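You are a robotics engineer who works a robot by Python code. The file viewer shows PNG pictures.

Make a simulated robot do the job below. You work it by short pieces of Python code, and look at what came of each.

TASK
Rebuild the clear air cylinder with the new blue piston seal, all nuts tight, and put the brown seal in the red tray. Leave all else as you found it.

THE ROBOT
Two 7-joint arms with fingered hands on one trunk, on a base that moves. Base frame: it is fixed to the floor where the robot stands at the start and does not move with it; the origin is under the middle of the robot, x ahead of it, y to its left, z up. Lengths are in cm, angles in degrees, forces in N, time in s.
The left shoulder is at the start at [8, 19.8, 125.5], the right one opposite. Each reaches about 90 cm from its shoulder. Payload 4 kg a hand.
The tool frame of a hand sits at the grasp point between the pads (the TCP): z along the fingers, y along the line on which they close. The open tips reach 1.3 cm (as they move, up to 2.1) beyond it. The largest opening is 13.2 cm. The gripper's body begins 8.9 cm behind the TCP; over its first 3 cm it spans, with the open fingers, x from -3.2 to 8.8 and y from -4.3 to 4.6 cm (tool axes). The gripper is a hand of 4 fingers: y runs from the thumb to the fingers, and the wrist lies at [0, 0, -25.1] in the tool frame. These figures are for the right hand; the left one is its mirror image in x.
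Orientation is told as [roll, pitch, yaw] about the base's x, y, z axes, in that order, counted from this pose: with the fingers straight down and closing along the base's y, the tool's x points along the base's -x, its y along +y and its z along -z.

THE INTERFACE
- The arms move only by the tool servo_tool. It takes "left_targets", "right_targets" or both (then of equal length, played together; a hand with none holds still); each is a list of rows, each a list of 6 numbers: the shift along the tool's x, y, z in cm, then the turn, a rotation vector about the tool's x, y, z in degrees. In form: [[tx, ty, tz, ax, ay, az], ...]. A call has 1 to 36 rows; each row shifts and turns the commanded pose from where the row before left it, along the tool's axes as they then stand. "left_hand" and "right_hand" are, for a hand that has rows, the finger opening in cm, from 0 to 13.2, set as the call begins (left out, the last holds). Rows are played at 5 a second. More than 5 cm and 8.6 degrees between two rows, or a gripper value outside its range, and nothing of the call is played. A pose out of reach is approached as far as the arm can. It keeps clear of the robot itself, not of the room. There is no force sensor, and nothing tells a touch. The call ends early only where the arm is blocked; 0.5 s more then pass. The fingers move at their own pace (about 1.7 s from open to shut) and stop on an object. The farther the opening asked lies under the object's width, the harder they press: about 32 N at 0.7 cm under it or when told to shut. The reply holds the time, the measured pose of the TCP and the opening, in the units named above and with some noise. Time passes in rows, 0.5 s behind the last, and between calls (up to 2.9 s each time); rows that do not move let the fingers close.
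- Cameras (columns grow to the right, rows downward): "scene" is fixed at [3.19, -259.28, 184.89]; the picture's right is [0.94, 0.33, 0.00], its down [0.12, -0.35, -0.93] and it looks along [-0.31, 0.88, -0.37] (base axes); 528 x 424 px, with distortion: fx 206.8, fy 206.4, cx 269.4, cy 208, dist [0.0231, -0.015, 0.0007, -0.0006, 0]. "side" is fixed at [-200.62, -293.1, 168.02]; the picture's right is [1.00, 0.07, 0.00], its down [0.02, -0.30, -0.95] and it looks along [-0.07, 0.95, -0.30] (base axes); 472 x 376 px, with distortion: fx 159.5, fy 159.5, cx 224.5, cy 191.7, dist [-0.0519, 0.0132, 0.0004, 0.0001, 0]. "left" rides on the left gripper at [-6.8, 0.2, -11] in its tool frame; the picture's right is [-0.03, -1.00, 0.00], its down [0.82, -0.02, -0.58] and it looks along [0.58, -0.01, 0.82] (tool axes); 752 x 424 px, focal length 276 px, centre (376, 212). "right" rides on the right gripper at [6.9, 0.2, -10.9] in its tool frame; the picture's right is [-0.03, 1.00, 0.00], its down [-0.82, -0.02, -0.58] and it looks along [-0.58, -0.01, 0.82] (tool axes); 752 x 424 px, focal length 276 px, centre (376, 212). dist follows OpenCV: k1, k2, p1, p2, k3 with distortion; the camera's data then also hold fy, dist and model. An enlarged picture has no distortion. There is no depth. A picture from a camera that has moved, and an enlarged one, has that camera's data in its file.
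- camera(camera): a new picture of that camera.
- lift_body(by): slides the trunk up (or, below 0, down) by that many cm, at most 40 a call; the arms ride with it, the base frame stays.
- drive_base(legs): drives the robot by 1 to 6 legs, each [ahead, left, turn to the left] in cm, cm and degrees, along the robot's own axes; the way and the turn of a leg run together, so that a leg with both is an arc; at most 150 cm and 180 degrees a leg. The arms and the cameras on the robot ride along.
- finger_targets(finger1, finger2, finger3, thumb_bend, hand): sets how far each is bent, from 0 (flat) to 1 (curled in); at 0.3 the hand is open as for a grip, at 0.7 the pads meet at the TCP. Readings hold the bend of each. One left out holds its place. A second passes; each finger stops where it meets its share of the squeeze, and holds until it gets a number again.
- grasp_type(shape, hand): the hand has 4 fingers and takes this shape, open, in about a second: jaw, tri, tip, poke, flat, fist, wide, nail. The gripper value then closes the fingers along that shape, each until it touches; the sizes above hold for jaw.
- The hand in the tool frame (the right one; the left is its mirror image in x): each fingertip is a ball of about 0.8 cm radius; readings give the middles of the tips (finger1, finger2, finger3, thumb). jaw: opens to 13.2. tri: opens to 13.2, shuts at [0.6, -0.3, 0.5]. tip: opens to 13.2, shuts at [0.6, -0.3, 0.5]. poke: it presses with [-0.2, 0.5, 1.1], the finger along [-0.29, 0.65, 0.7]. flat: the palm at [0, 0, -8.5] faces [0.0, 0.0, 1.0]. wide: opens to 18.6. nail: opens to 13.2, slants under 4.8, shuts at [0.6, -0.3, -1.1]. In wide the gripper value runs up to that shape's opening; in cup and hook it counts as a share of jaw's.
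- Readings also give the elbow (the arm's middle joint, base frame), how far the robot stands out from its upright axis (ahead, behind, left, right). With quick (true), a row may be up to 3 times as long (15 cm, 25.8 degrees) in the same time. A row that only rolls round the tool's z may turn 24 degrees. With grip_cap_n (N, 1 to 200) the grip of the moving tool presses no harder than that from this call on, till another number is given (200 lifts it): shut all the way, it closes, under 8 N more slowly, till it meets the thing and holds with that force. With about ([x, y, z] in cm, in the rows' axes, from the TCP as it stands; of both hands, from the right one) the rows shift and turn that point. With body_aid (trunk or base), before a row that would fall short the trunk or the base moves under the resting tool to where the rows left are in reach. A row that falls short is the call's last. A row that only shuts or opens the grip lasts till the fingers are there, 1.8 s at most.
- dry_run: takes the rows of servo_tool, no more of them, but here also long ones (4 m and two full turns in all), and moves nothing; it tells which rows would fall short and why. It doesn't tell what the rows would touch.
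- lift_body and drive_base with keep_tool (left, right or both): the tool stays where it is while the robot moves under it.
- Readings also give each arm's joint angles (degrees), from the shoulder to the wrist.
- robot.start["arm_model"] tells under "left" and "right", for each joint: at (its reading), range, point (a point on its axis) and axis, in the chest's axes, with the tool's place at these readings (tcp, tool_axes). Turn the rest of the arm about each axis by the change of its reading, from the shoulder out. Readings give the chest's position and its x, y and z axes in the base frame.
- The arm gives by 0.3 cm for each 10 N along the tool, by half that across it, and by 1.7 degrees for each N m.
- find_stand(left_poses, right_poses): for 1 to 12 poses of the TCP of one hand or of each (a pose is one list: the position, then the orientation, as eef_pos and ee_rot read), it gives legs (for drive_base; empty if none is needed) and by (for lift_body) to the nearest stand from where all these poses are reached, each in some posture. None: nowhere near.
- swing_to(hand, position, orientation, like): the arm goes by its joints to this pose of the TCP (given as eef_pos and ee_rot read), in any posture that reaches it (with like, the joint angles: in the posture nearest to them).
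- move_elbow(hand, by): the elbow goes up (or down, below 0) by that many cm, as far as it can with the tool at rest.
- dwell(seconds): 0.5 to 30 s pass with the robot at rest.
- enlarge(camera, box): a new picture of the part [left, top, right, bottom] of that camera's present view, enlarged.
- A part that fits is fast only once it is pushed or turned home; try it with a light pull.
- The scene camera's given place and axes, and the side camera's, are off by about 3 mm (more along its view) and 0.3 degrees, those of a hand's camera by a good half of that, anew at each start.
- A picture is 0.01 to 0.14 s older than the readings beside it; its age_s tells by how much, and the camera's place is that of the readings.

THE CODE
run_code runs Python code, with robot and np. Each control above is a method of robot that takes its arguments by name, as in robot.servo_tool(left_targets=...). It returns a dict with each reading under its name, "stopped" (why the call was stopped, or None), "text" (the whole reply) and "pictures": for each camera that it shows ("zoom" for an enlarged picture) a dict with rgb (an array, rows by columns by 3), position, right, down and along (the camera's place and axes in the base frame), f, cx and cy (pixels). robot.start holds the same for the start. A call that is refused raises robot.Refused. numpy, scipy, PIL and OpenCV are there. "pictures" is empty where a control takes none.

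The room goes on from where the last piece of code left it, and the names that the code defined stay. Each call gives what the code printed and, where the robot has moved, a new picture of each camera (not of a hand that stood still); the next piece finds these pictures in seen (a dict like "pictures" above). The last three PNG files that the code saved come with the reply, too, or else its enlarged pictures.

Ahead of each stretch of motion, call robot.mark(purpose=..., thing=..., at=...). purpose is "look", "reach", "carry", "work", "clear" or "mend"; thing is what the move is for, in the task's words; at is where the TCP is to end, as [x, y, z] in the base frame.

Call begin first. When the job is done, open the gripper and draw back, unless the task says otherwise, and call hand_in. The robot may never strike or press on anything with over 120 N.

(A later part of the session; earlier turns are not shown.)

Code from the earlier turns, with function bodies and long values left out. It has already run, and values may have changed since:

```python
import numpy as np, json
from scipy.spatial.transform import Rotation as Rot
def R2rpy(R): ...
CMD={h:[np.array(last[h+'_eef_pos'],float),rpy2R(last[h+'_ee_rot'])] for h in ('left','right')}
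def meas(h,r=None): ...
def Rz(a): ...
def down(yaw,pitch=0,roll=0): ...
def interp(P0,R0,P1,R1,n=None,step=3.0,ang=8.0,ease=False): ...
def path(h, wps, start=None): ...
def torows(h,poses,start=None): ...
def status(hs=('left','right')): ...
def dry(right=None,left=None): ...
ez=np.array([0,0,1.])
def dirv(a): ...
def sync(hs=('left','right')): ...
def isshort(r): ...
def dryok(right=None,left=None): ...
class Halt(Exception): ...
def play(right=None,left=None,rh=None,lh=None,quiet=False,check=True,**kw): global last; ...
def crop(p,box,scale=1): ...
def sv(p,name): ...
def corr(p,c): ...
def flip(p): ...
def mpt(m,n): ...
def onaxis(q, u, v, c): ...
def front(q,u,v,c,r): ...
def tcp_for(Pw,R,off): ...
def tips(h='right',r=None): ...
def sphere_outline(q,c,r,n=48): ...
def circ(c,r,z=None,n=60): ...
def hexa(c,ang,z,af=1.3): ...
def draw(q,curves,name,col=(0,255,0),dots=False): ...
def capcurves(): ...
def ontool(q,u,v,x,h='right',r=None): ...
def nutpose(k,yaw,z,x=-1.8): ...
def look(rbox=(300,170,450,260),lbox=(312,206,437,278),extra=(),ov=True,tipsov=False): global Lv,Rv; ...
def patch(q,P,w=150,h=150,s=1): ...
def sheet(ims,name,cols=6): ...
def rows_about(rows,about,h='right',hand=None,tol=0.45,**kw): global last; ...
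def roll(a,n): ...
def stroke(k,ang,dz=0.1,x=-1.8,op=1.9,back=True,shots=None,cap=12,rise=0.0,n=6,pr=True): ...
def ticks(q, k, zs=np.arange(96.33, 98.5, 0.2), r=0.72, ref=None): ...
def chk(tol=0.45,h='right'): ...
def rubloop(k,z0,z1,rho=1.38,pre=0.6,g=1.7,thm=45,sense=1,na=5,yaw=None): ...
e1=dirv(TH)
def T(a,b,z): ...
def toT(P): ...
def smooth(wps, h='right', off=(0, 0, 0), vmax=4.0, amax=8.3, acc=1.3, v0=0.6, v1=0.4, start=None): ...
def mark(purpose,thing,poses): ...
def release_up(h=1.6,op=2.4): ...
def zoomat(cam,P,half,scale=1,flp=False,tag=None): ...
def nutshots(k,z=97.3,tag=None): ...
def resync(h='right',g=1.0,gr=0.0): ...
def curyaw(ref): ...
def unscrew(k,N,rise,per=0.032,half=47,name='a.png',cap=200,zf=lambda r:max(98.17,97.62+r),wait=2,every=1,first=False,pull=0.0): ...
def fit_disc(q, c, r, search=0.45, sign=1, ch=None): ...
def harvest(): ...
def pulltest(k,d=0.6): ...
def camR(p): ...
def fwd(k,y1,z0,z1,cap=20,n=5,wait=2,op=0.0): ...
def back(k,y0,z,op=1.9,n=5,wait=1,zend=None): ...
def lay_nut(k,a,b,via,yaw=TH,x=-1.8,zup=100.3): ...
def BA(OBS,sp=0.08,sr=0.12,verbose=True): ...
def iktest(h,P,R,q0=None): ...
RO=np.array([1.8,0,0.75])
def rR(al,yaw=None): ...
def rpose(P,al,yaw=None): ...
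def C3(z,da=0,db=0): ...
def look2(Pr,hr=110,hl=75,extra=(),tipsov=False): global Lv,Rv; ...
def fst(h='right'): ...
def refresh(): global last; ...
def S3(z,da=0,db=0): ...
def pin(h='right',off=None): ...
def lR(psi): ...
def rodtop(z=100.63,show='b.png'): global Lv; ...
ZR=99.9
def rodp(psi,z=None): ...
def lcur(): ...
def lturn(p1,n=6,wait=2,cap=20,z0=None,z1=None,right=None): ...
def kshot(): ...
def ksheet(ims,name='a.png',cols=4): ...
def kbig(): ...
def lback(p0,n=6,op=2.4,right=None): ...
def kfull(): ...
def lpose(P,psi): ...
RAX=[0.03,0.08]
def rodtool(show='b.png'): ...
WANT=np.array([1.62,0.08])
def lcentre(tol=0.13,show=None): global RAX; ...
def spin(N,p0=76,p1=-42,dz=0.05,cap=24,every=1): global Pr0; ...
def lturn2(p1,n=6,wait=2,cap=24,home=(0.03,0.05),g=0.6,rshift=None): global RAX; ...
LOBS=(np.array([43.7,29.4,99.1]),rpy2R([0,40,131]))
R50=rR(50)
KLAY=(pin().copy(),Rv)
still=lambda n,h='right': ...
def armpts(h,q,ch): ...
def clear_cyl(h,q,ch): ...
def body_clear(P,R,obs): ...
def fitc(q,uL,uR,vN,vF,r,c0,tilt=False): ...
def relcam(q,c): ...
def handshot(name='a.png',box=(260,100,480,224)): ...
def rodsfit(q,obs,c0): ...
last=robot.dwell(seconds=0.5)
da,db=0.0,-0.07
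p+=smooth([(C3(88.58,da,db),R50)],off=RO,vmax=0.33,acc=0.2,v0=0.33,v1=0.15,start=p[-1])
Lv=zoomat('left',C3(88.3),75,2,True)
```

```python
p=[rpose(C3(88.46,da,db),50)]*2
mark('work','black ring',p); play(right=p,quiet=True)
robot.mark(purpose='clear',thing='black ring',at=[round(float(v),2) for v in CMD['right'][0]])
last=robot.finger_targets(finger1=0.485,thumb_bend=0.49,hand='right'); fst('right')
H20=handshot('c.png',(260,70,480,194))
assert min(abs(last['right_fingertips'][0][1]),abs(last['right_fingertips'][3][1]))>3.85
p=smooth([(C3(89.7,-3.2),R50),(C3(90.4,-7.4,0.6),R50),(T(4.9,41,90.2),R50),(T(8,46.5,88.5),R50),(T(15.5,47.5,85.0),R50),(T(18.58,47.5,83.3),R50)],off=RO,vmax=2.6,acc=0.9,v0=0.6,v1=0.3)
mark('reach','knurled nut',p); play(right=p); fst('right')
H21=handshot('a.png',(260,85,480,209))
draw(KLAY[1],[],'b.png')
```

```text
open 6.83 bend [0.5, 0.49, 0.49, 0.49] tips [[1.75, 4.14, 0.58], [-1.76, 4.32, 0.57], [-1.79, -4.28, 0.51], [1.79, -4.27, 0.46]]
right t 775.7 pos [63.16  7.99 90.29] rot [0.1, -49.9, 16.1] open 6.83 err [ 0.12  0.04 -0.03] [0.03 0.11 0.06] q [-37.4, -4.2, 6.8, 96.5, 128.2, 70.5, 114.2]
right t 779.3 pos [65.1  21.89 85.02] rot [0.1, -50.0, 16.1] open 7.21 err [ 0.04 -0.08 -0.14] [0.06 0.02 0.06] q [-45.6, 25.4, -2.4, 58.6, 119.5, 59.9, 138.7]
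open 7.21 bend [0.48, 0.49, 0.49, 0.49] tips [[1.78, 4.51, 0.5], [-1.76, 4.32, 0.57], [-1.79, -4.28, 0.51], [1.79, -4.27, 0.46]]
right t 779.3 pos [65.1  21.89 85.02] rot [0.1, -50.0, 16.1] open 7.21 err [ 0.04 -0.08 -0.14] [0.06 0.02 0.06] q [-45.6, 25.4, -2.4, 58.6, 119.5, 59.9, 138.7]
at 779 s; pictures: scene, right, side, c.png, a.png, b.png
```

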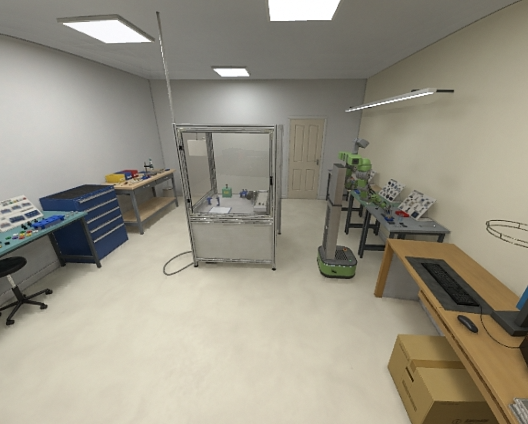

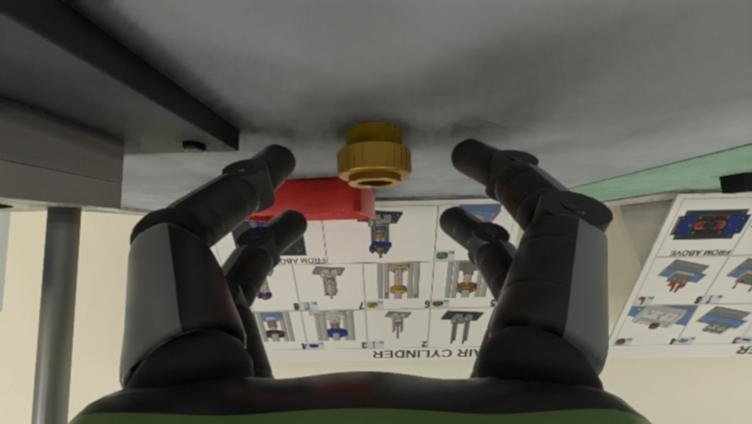

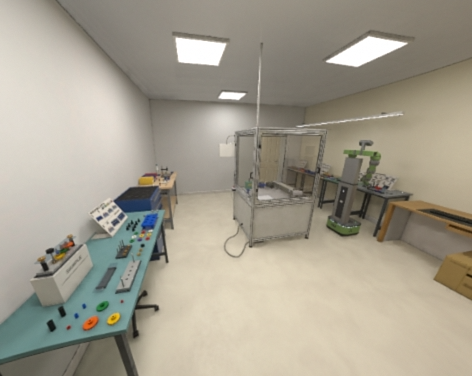

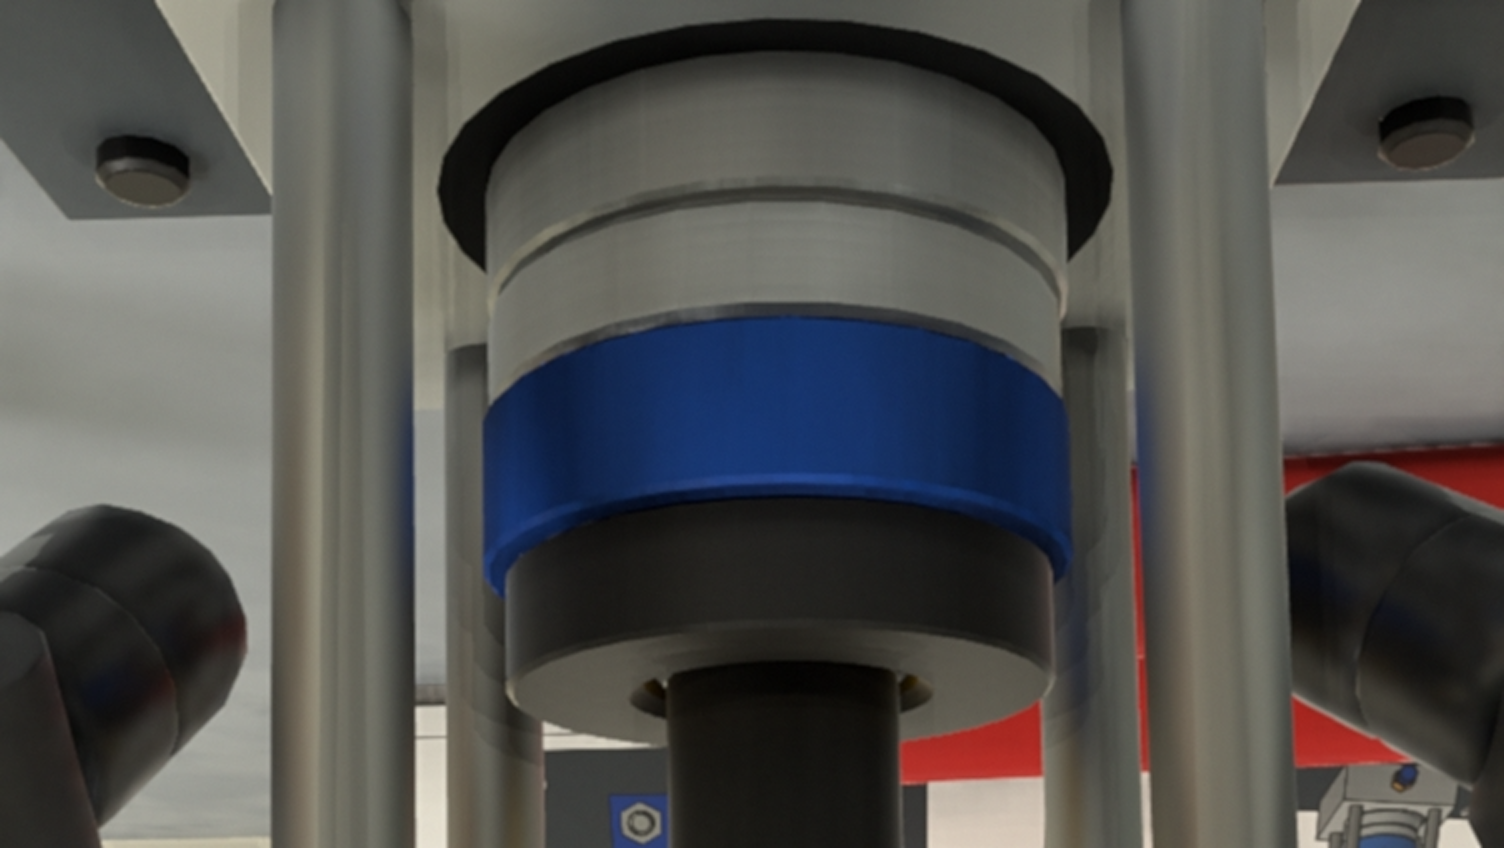

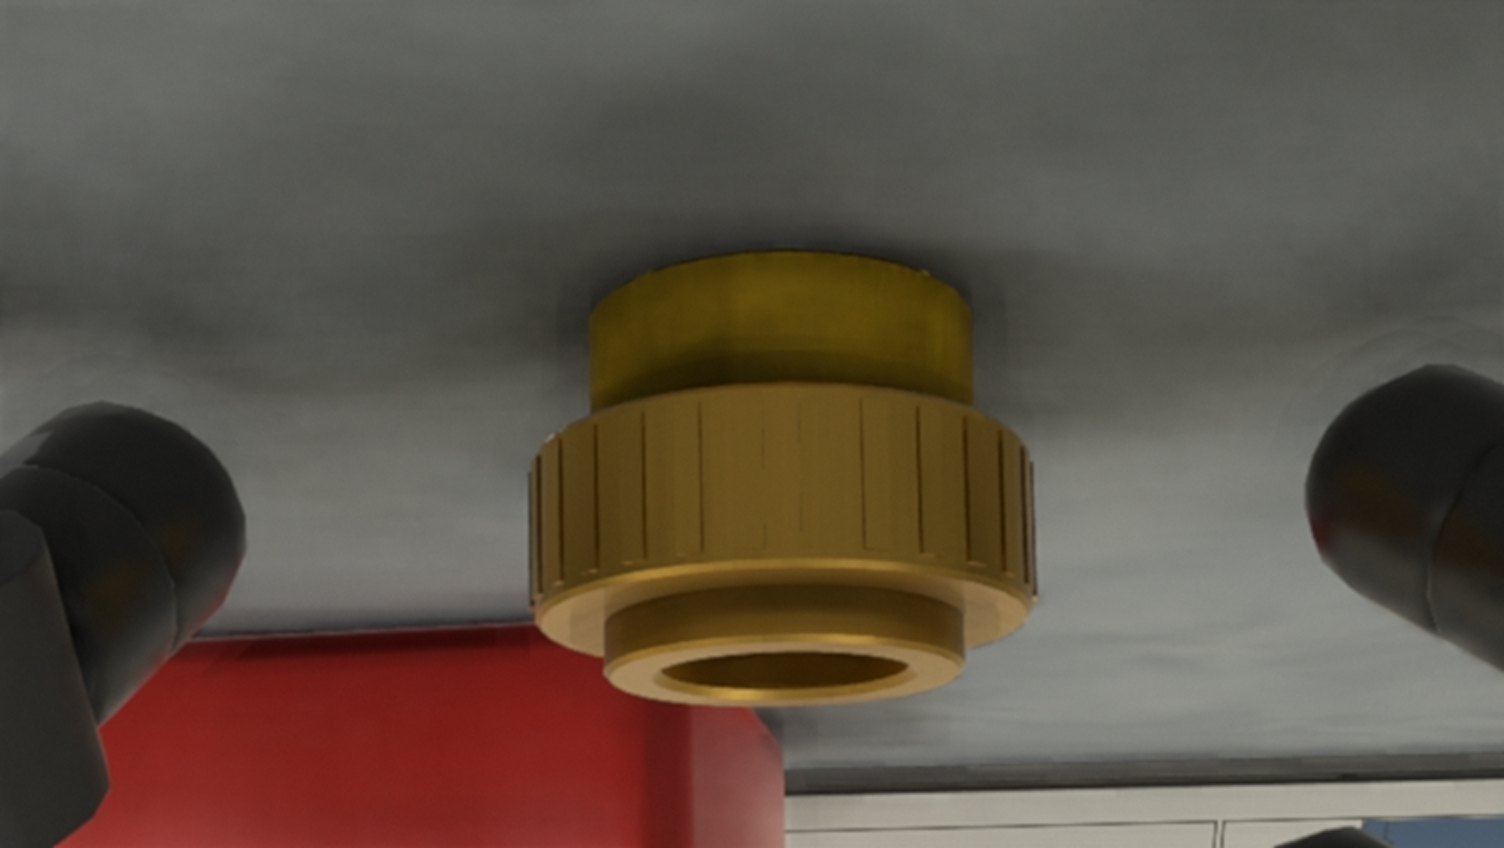

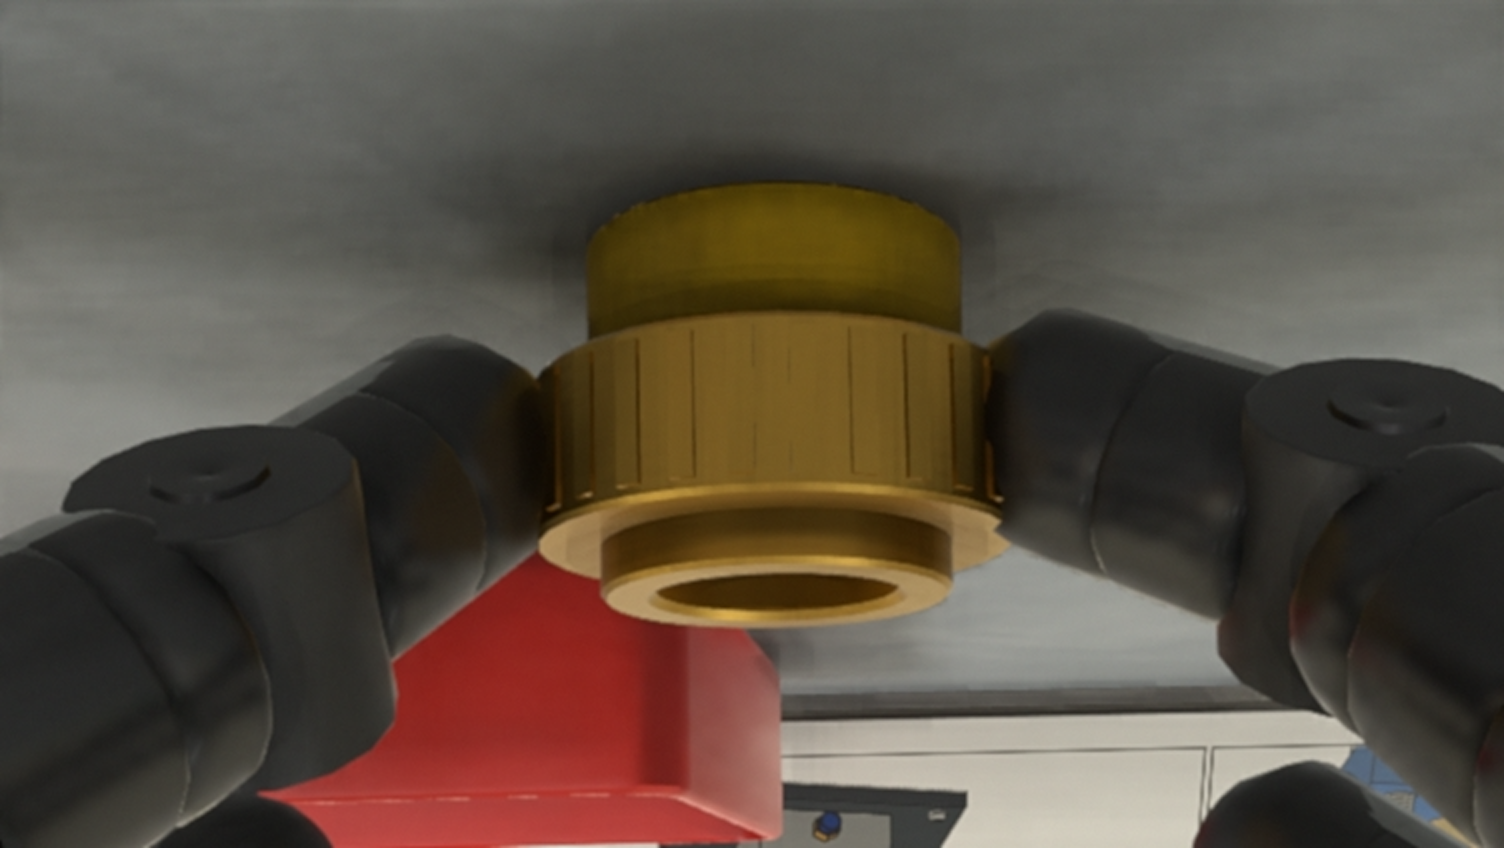

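```python
p=[rpose(T(18.55,47.53,83.56),50)]
mark('reach','knurled nut',p); play(right=p,quiet=True)
last=robot.finger_targets(finger1=0.63,thumb_bend=0.625,hand='right')
last=robot.dwell(seconds=0.9); fst('right')
H22=handshot('c.png',(260,85,480,209))
assert 2.5<last['right_opening']<3.2
p=smooth([(pin()+1.5*ez,R50)],off=RO,vmax=0.8,acc=0.4,v0=0.3,v1=0.7)
mark('carry','knurled nut',p); play(right=p,quiet=True); fst('right')
H23=handshot('a.png',(260,85,480,209))
```

```text
open 3.18 bend [0.6, 0.49, 0.49, 0.61] tips [[1.88, 2.43, 0.6], [-1.76, 4.32, 0.57], [-1.79, -4.28, 0.51], [1.74, -2.21, 0.54]]
right t 782.1 pos [65.04 22.04 85.33] rot [0.2, -49.9, 16.0] open 3.18 err [ 0.02  0.05 -0.09] [0.1  0.13 0.03] q [-45.6, 25.1, -2.1, 59.2, 119.7, 60.4, 138.0]
open 3.08 bend [0.58, 0.49, 0.49, 0.64] tips [[1.78, 2.74, 0.78], [-1.76, 4.32, 0.57], [-1.79, -4.28, 0.51], [2.03, -1.82, 0.52]]
right t 783.1 pos [65.04 21.87 87.05] rot [0.1, -49.9, 16.1] open 3.08 err [ 0.02 -0.12  0.13] [0.03 0.11 0.06] q [-45.7, 23.4, -0.3, 62.5, 120.5, 63.4, 134.2]
at 783 s; pictures: scene, right, side, c.png, a.png
```

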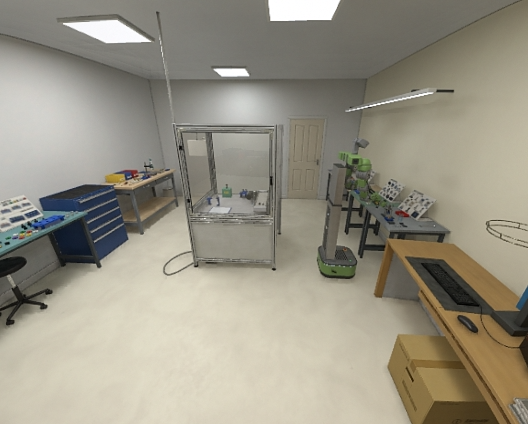

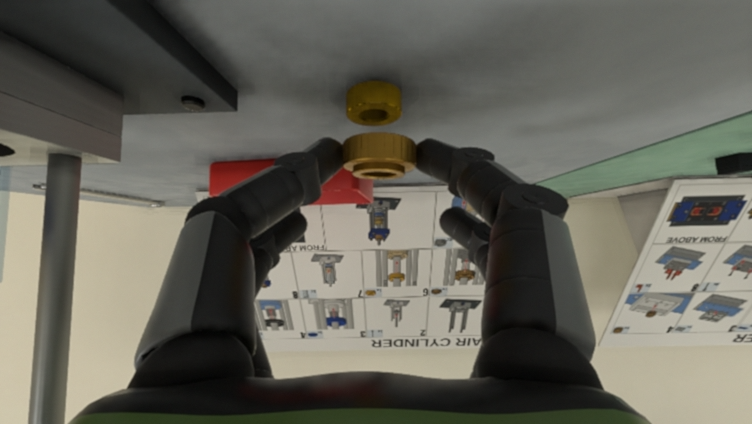

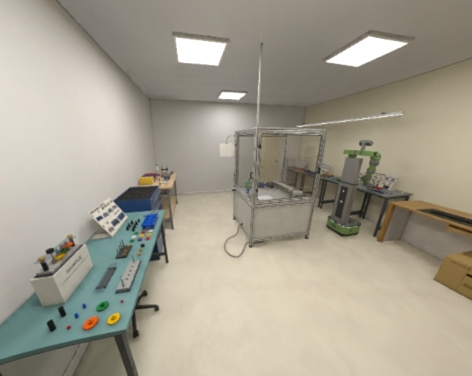

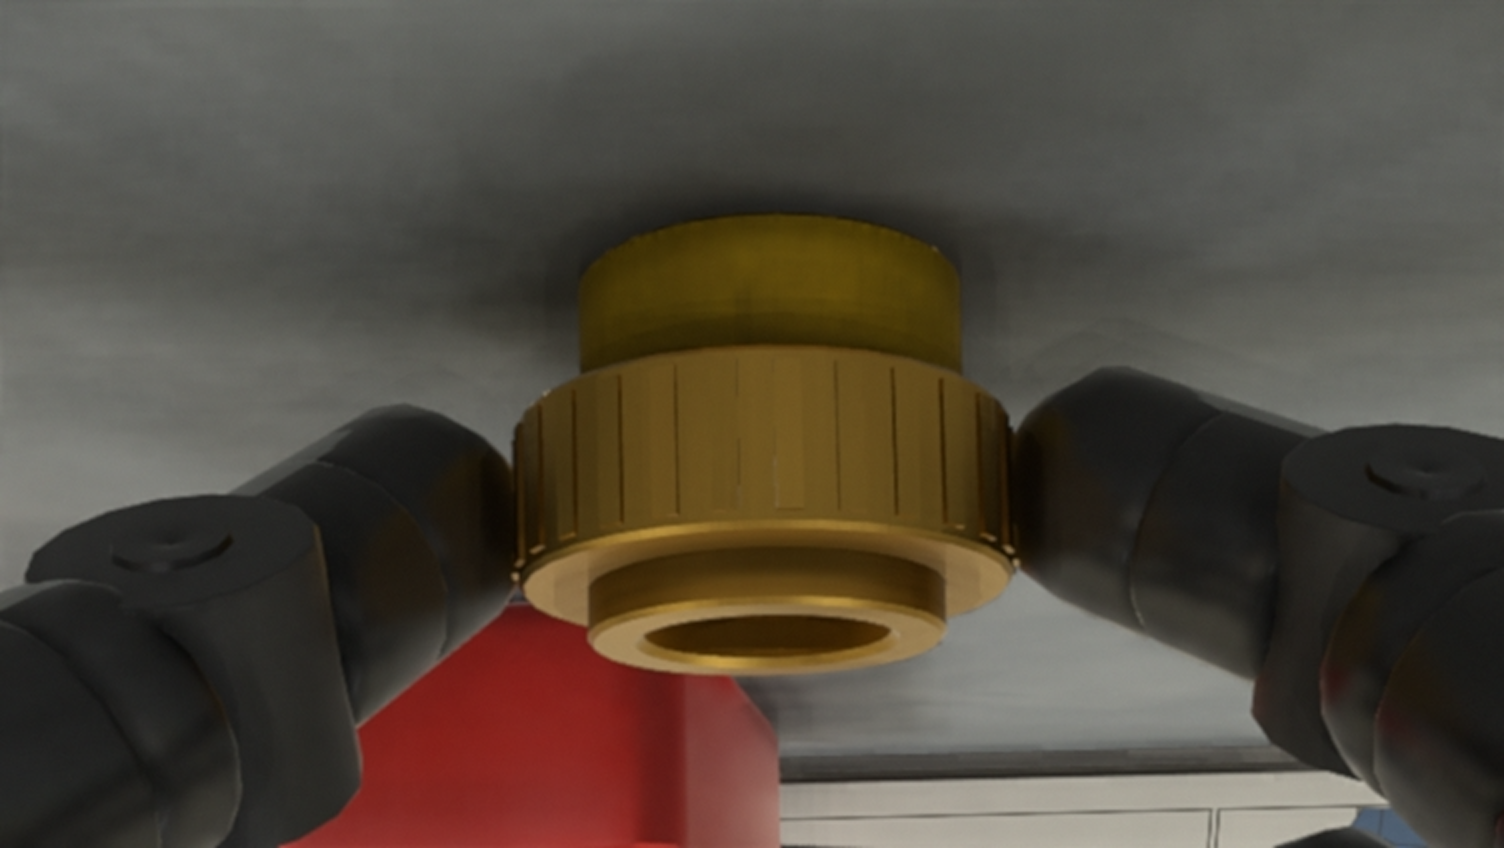

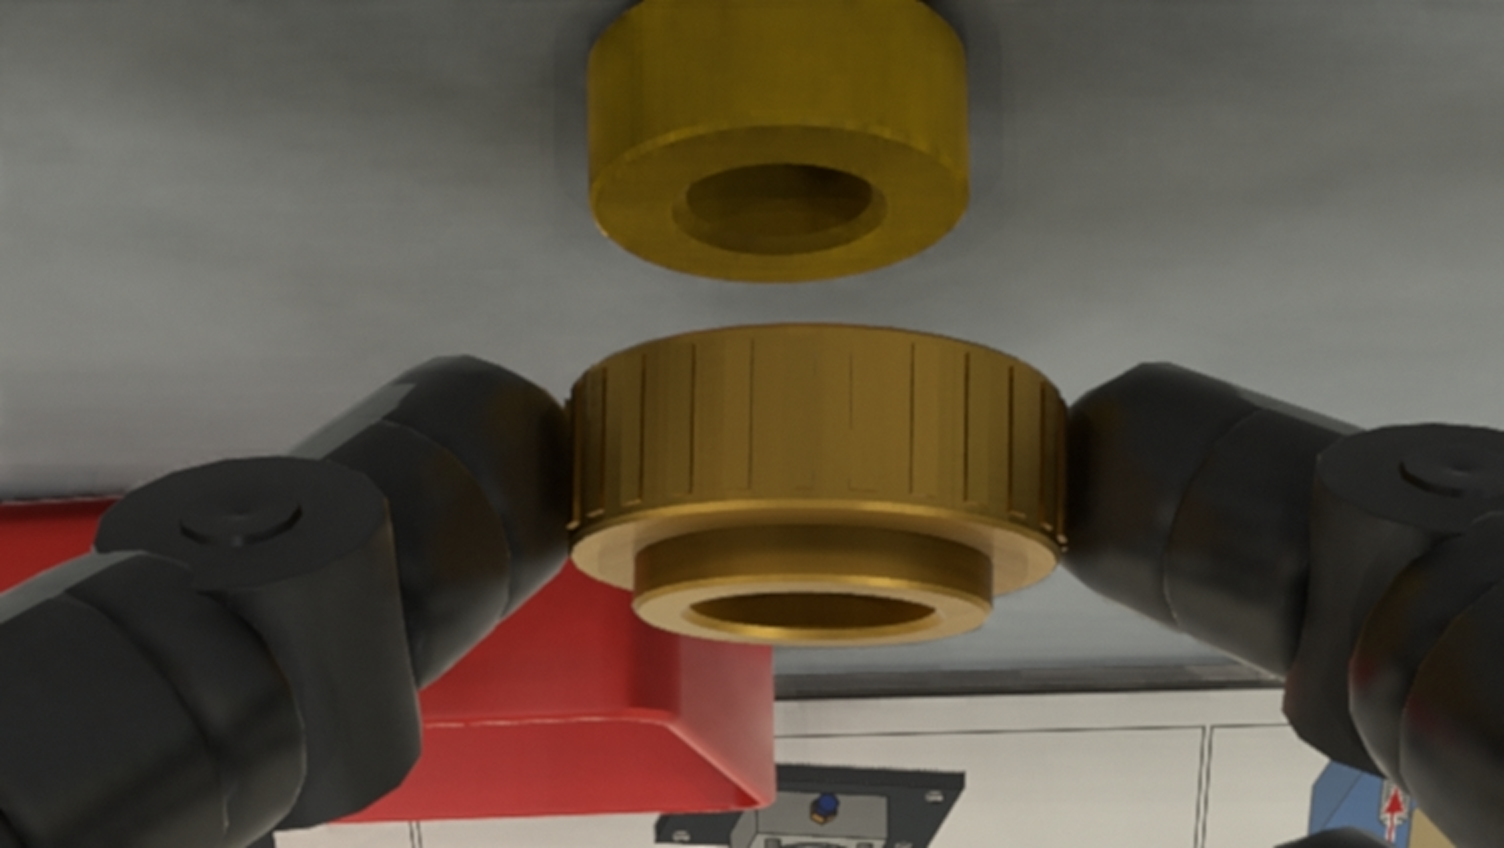

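```python
p=smooth([(T(18.5,47.4,88),R50),(T(17.8,46.7,97),R50),(T(15.2,42.3,103),R50),(C3(103.3,0.4,1.5),R50),(C3(102.0,0.0,-0.33),R50)],off=RO,vmax=2.4,acc=0.6,v0=0.6,v1=0.3)
mark('carry','knurled nut',p); play(right=p,quiet=True); fst('right')
H24=handshot('a.png',(260,85,480,209))
Lv=zoomat('left',C3(100),75,2,True); draw(Lv,[],'b.png')
```

```text
open 3.08 bend [0.58, 0.49, 0.49, 0.64] tips [[1.78, 2.74, 0.78], [-1.76, 4.32, 0.57], [-1.79, -4.28, 0.51], [2.03, -1.82, 0.52]]
right t 786.5 pos [ 63.25   7.72 103.87] rot [0.1, -49.9, 16.0] open 3.08 err [0.13 0.02 0.01] [ 0.03  0.11 -0.04] q [-37.0, -6.9, 22.6, 106.9, 123.2, 96.0, 91.9]
at 787 s; pictures: scene, right, side, a.png, b.png
```

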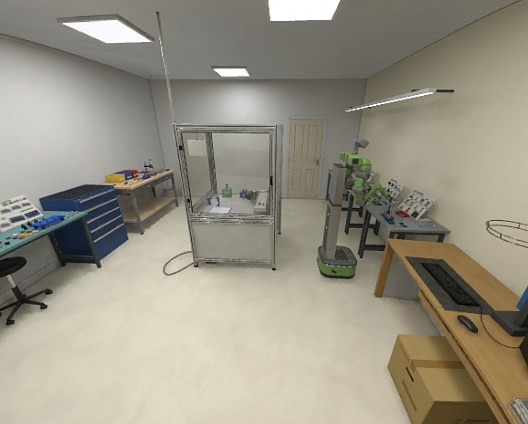

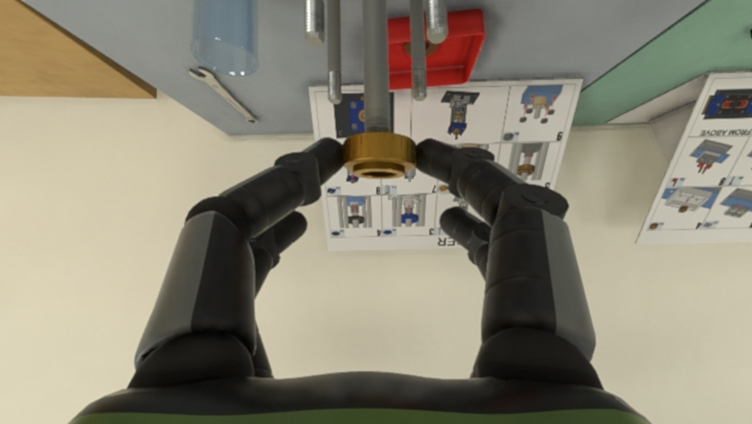

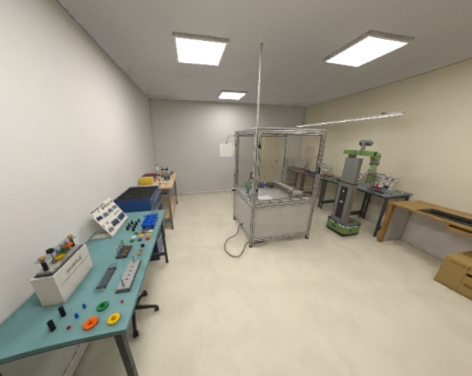

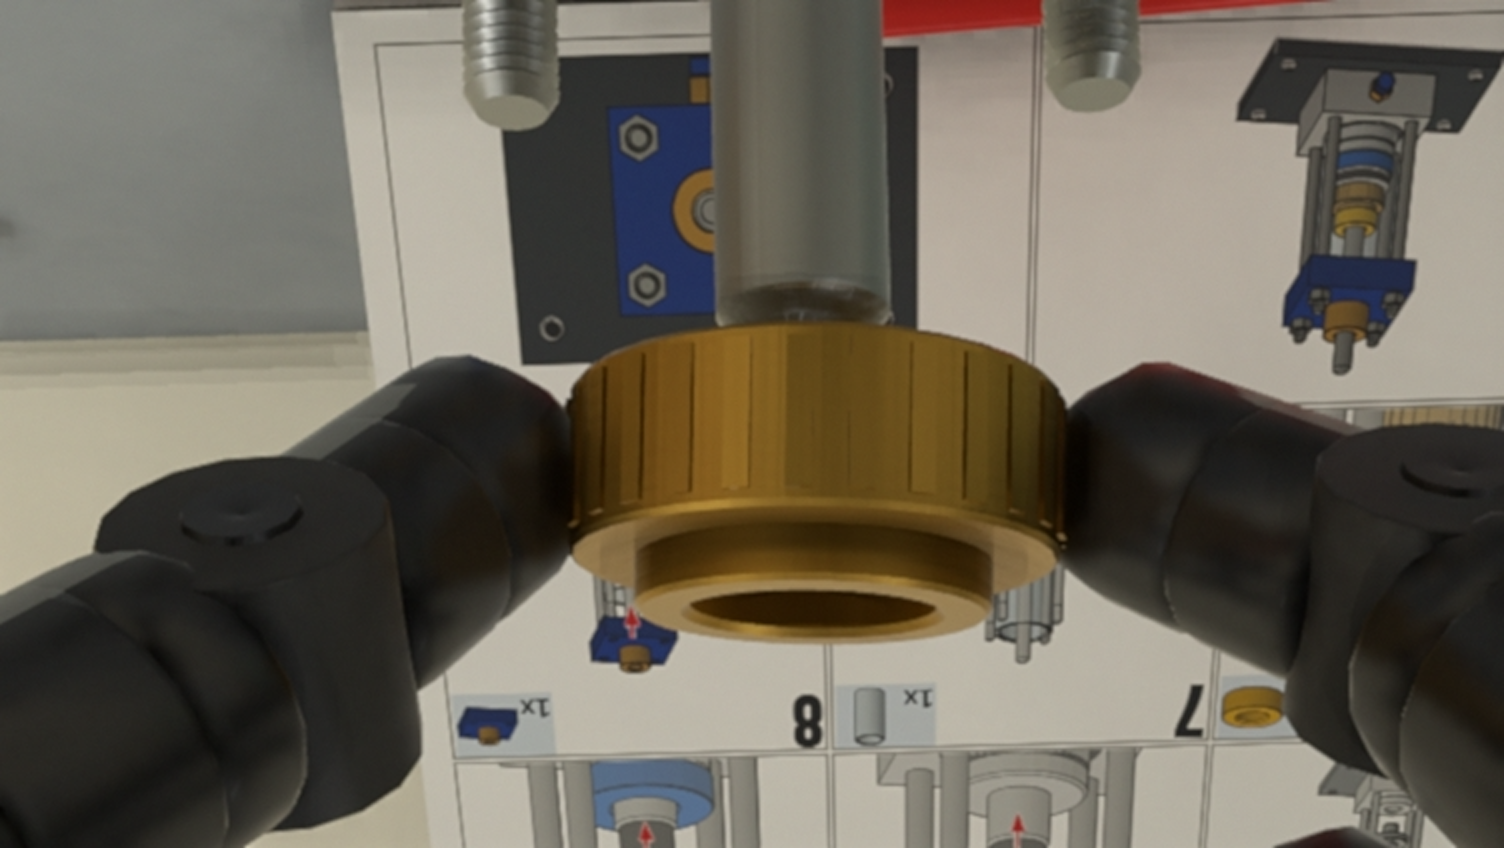

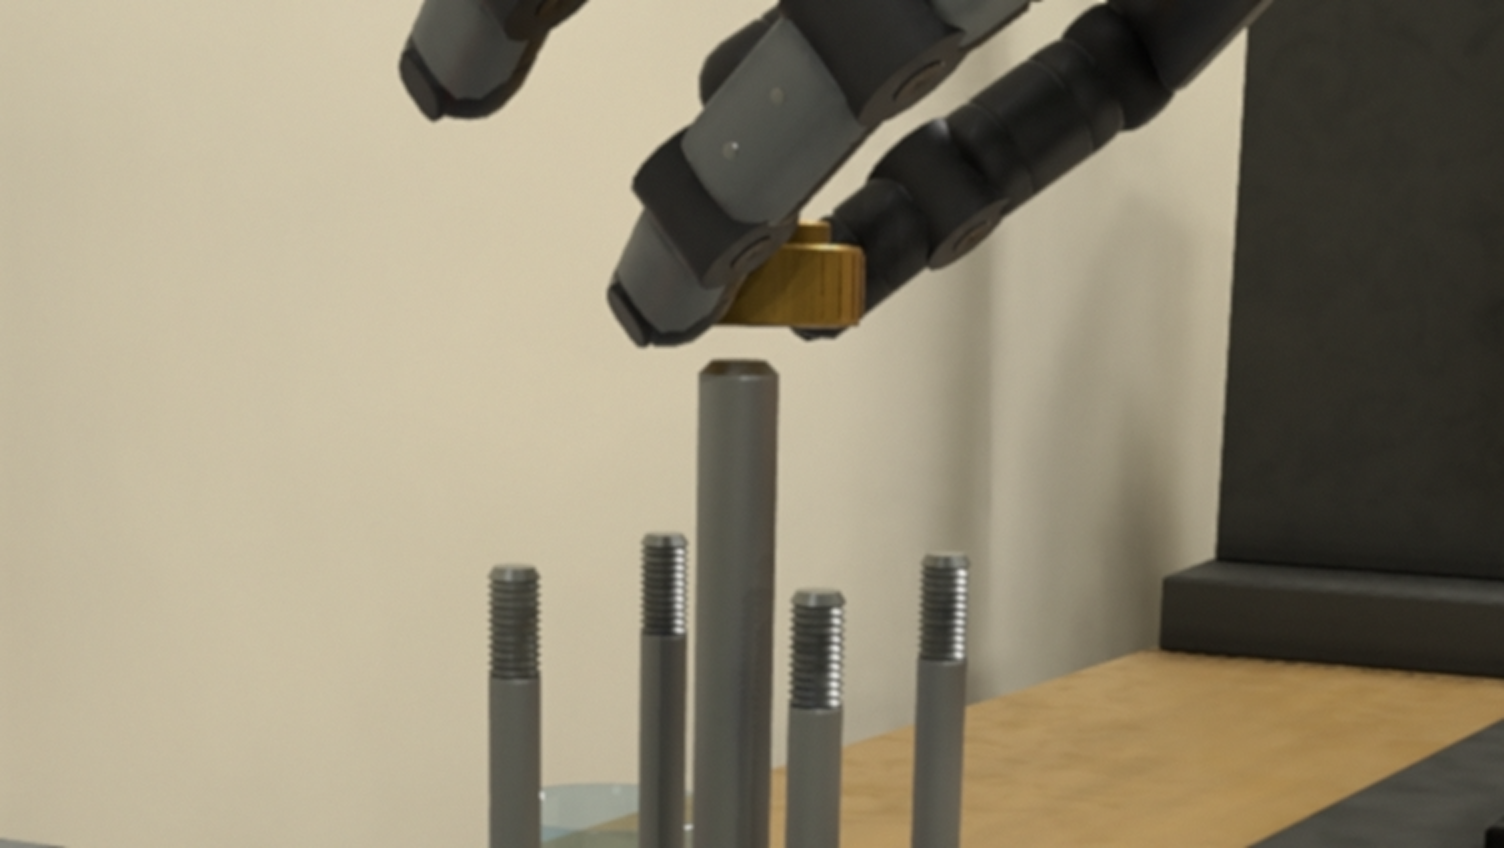

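```python
RK=Rot.from_rotvec(np.radians(-3)*e1).as_matrix()@R50
da,db=0.18,-0.38
p=smooth([(C3(101.7,da,db),RK),(C3(93,da,db),RK),(C3(91.7,da,db),RK)],off=RO,vmax=1.3,acc=0.3,v0=0.25,v1=0.25)
mark('carry','knurled nut',p); play(right=p,quiet=True); fst('right')
H25=handshot('a.png',(260,70,480,194))
Lv=zoomat('left',C3(89.8),75,2,True); draw(Lv,[],'b.png')
```

```text
open 3.05 bend [0.58, 0.49, 0.49, 0.64] tips [[1.78, 2.74, 0.78], [-1.76, 4.32, 0.57], [-1.79, -4.28, 0.51], [2.03, -1.82, 0.52]]
right t 789.2 pos [63.36  7.62 93.43] rot [-5.0, -49.9, 20.1] open 3.05 err [ 0.08 -0.18 -0.13] [-0.21 -0.06  0.15] q [-38.1, -5.9, 12.8, 97.5, 124.9, 78.0, 107.4]
at 789 s; pictures: scene, right, side, a.png, b.png
```

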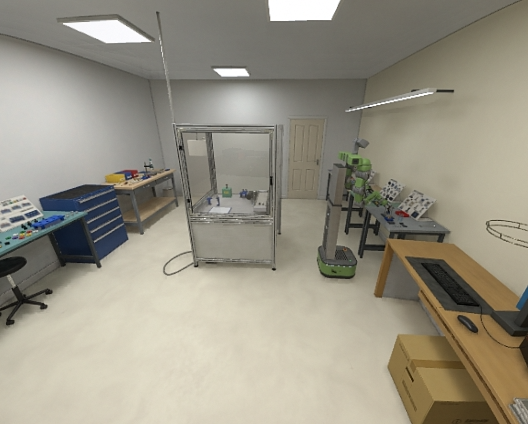

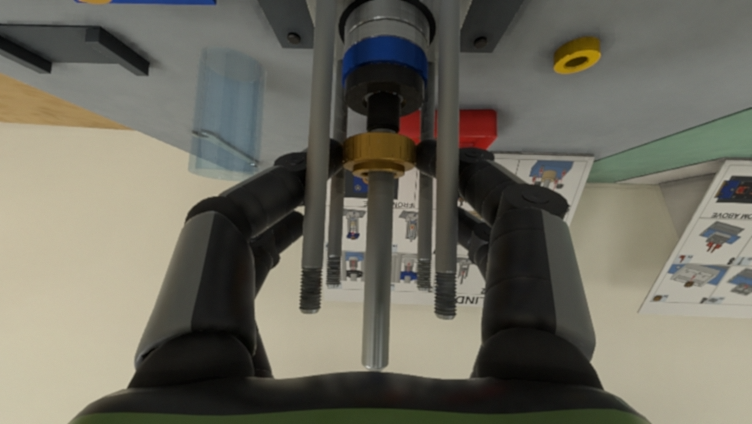

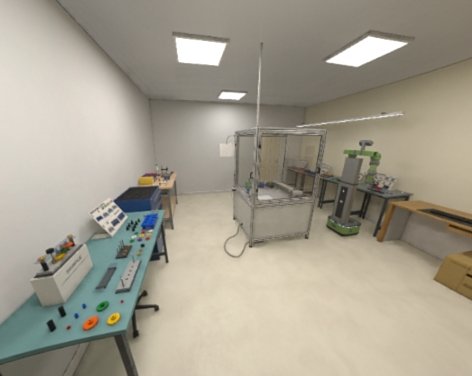

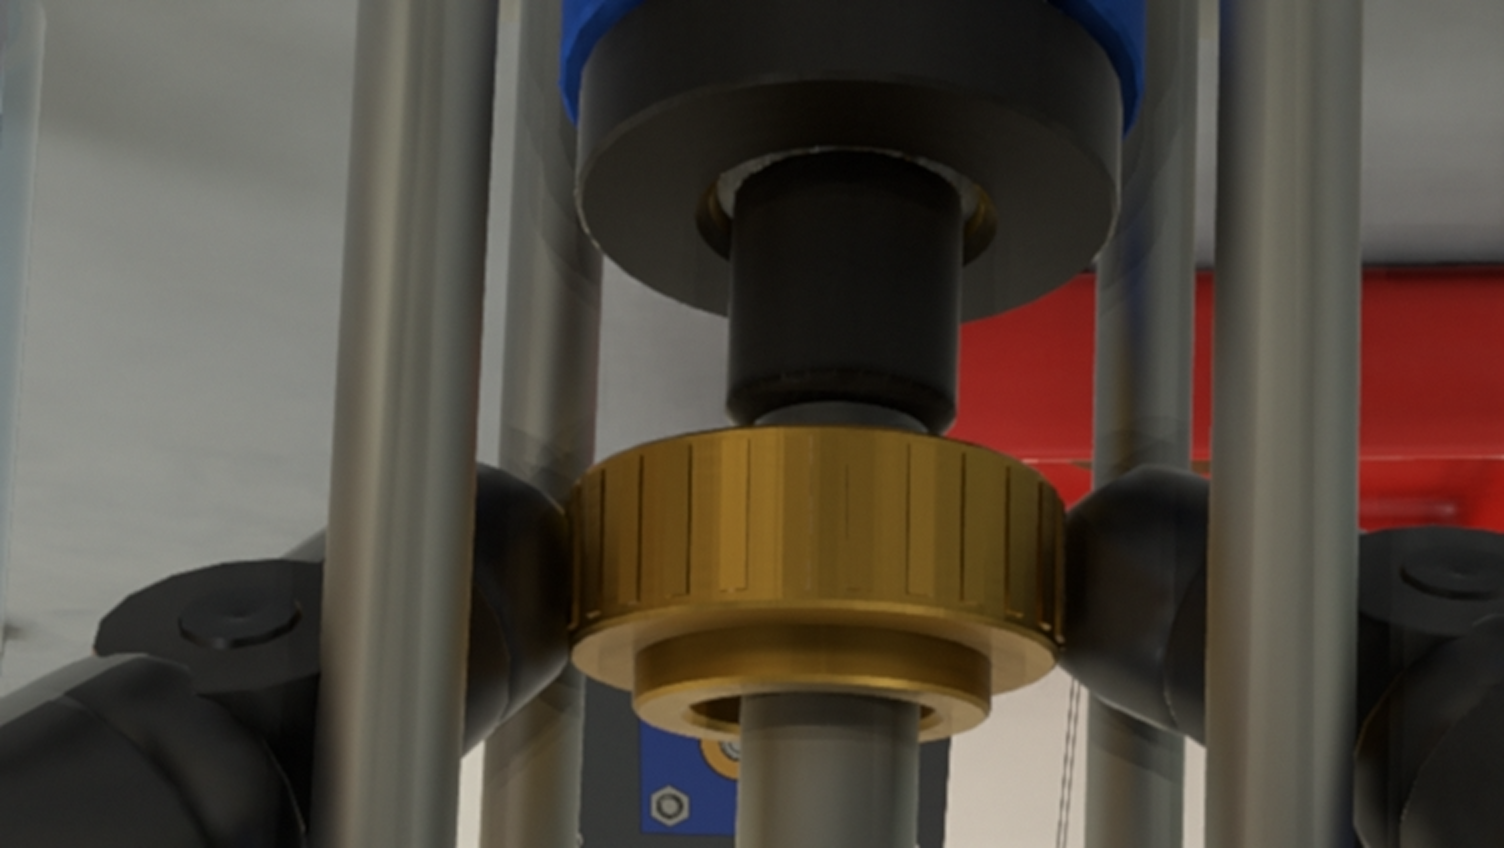

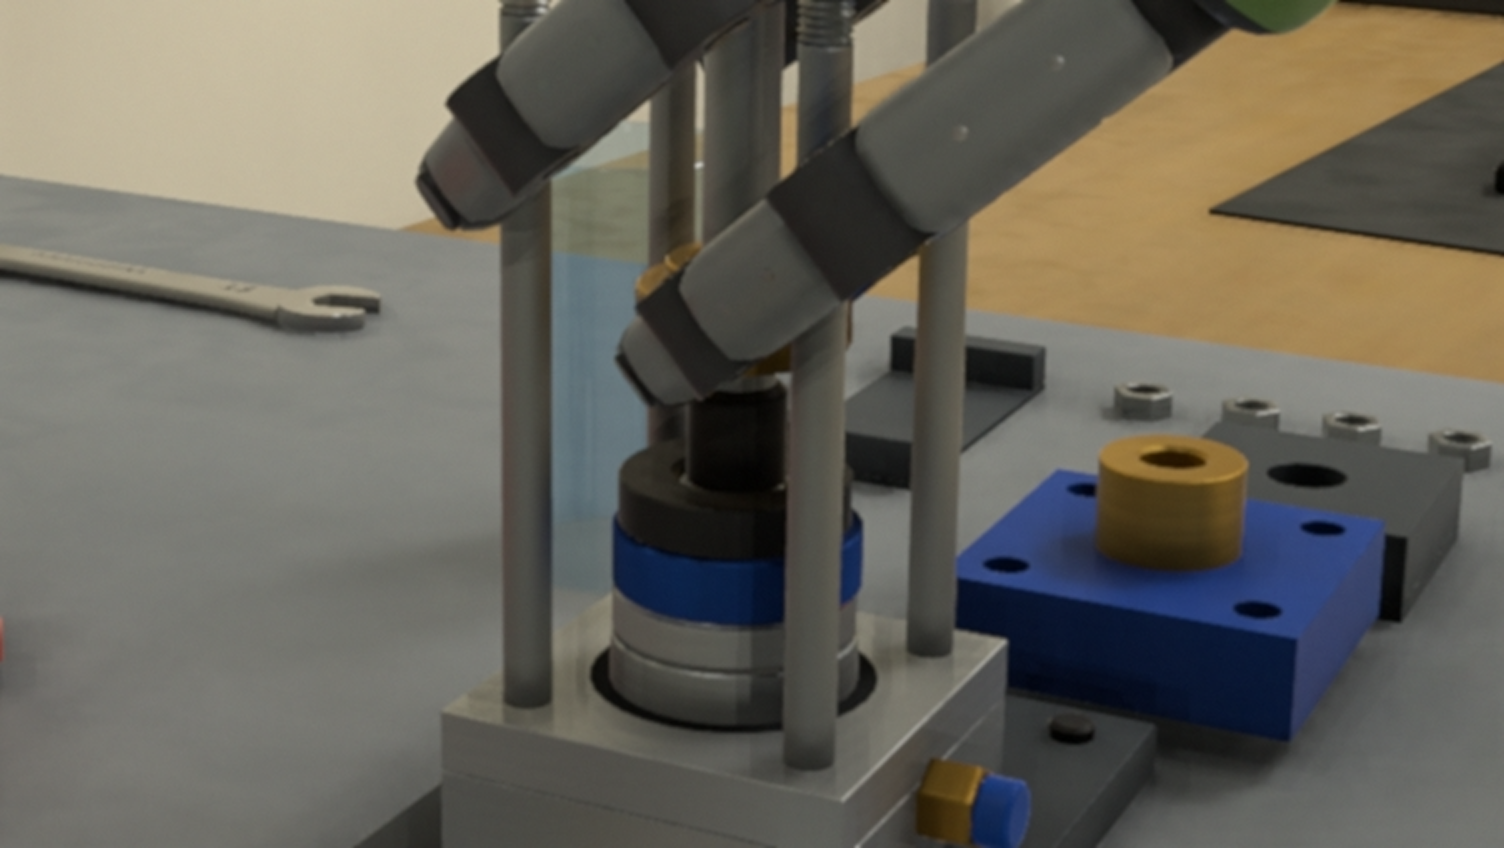

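```python
da,db=0.2,-0.26
p=smooth([(C3(91.5,da,db),RK),(C3(90.12,da,db),RK)],off=RO,vmax=0.33,acc=0.2,v0=0.2,v1=0.12)
mark('carry','knurled nut',p); play(right=p,quiet=True); fst('right')
H26=handshot('a.png',(260,70,480,194))
Lv=zoomat('left',C3(89.3),75,2,True); draw(Lv,[],'b.png')
print(RAX,WANT,ZR,LOBS)
```

```text
open 3.19 bend [0.59, 0.49, 0.49, 0.62] tips [[1.77, 2.5, 0.6], [-1.76, 4.32, 0.57], [-1.79, -4.28, 0.51], [1.82, -2.19, 0.57]]
right t 790.9 pos [63.34  7.99 92.02] rot [-4.7, -49.8, 19.8] open 3.19 err [0.08 0.07 0.04] [-0.06  0.1   0.08] q [-38.2, -5.2, 11.4, 95.5, 125.1, 75.2, 110.2]
[np.float64(0.1479115364337959), np.float64(0.07656343831922399)] [1.62 0.08] 99.9 (array([43.7, 29.4, 99.1]), array([[ 0.5 , -0.75,  0.42],
       [-0.58, -0.66, -0.49],
       [ 0.64,  0.  , -0.77]]))
at 791 s; pictures: scene, right, side, a.png, b.png
```

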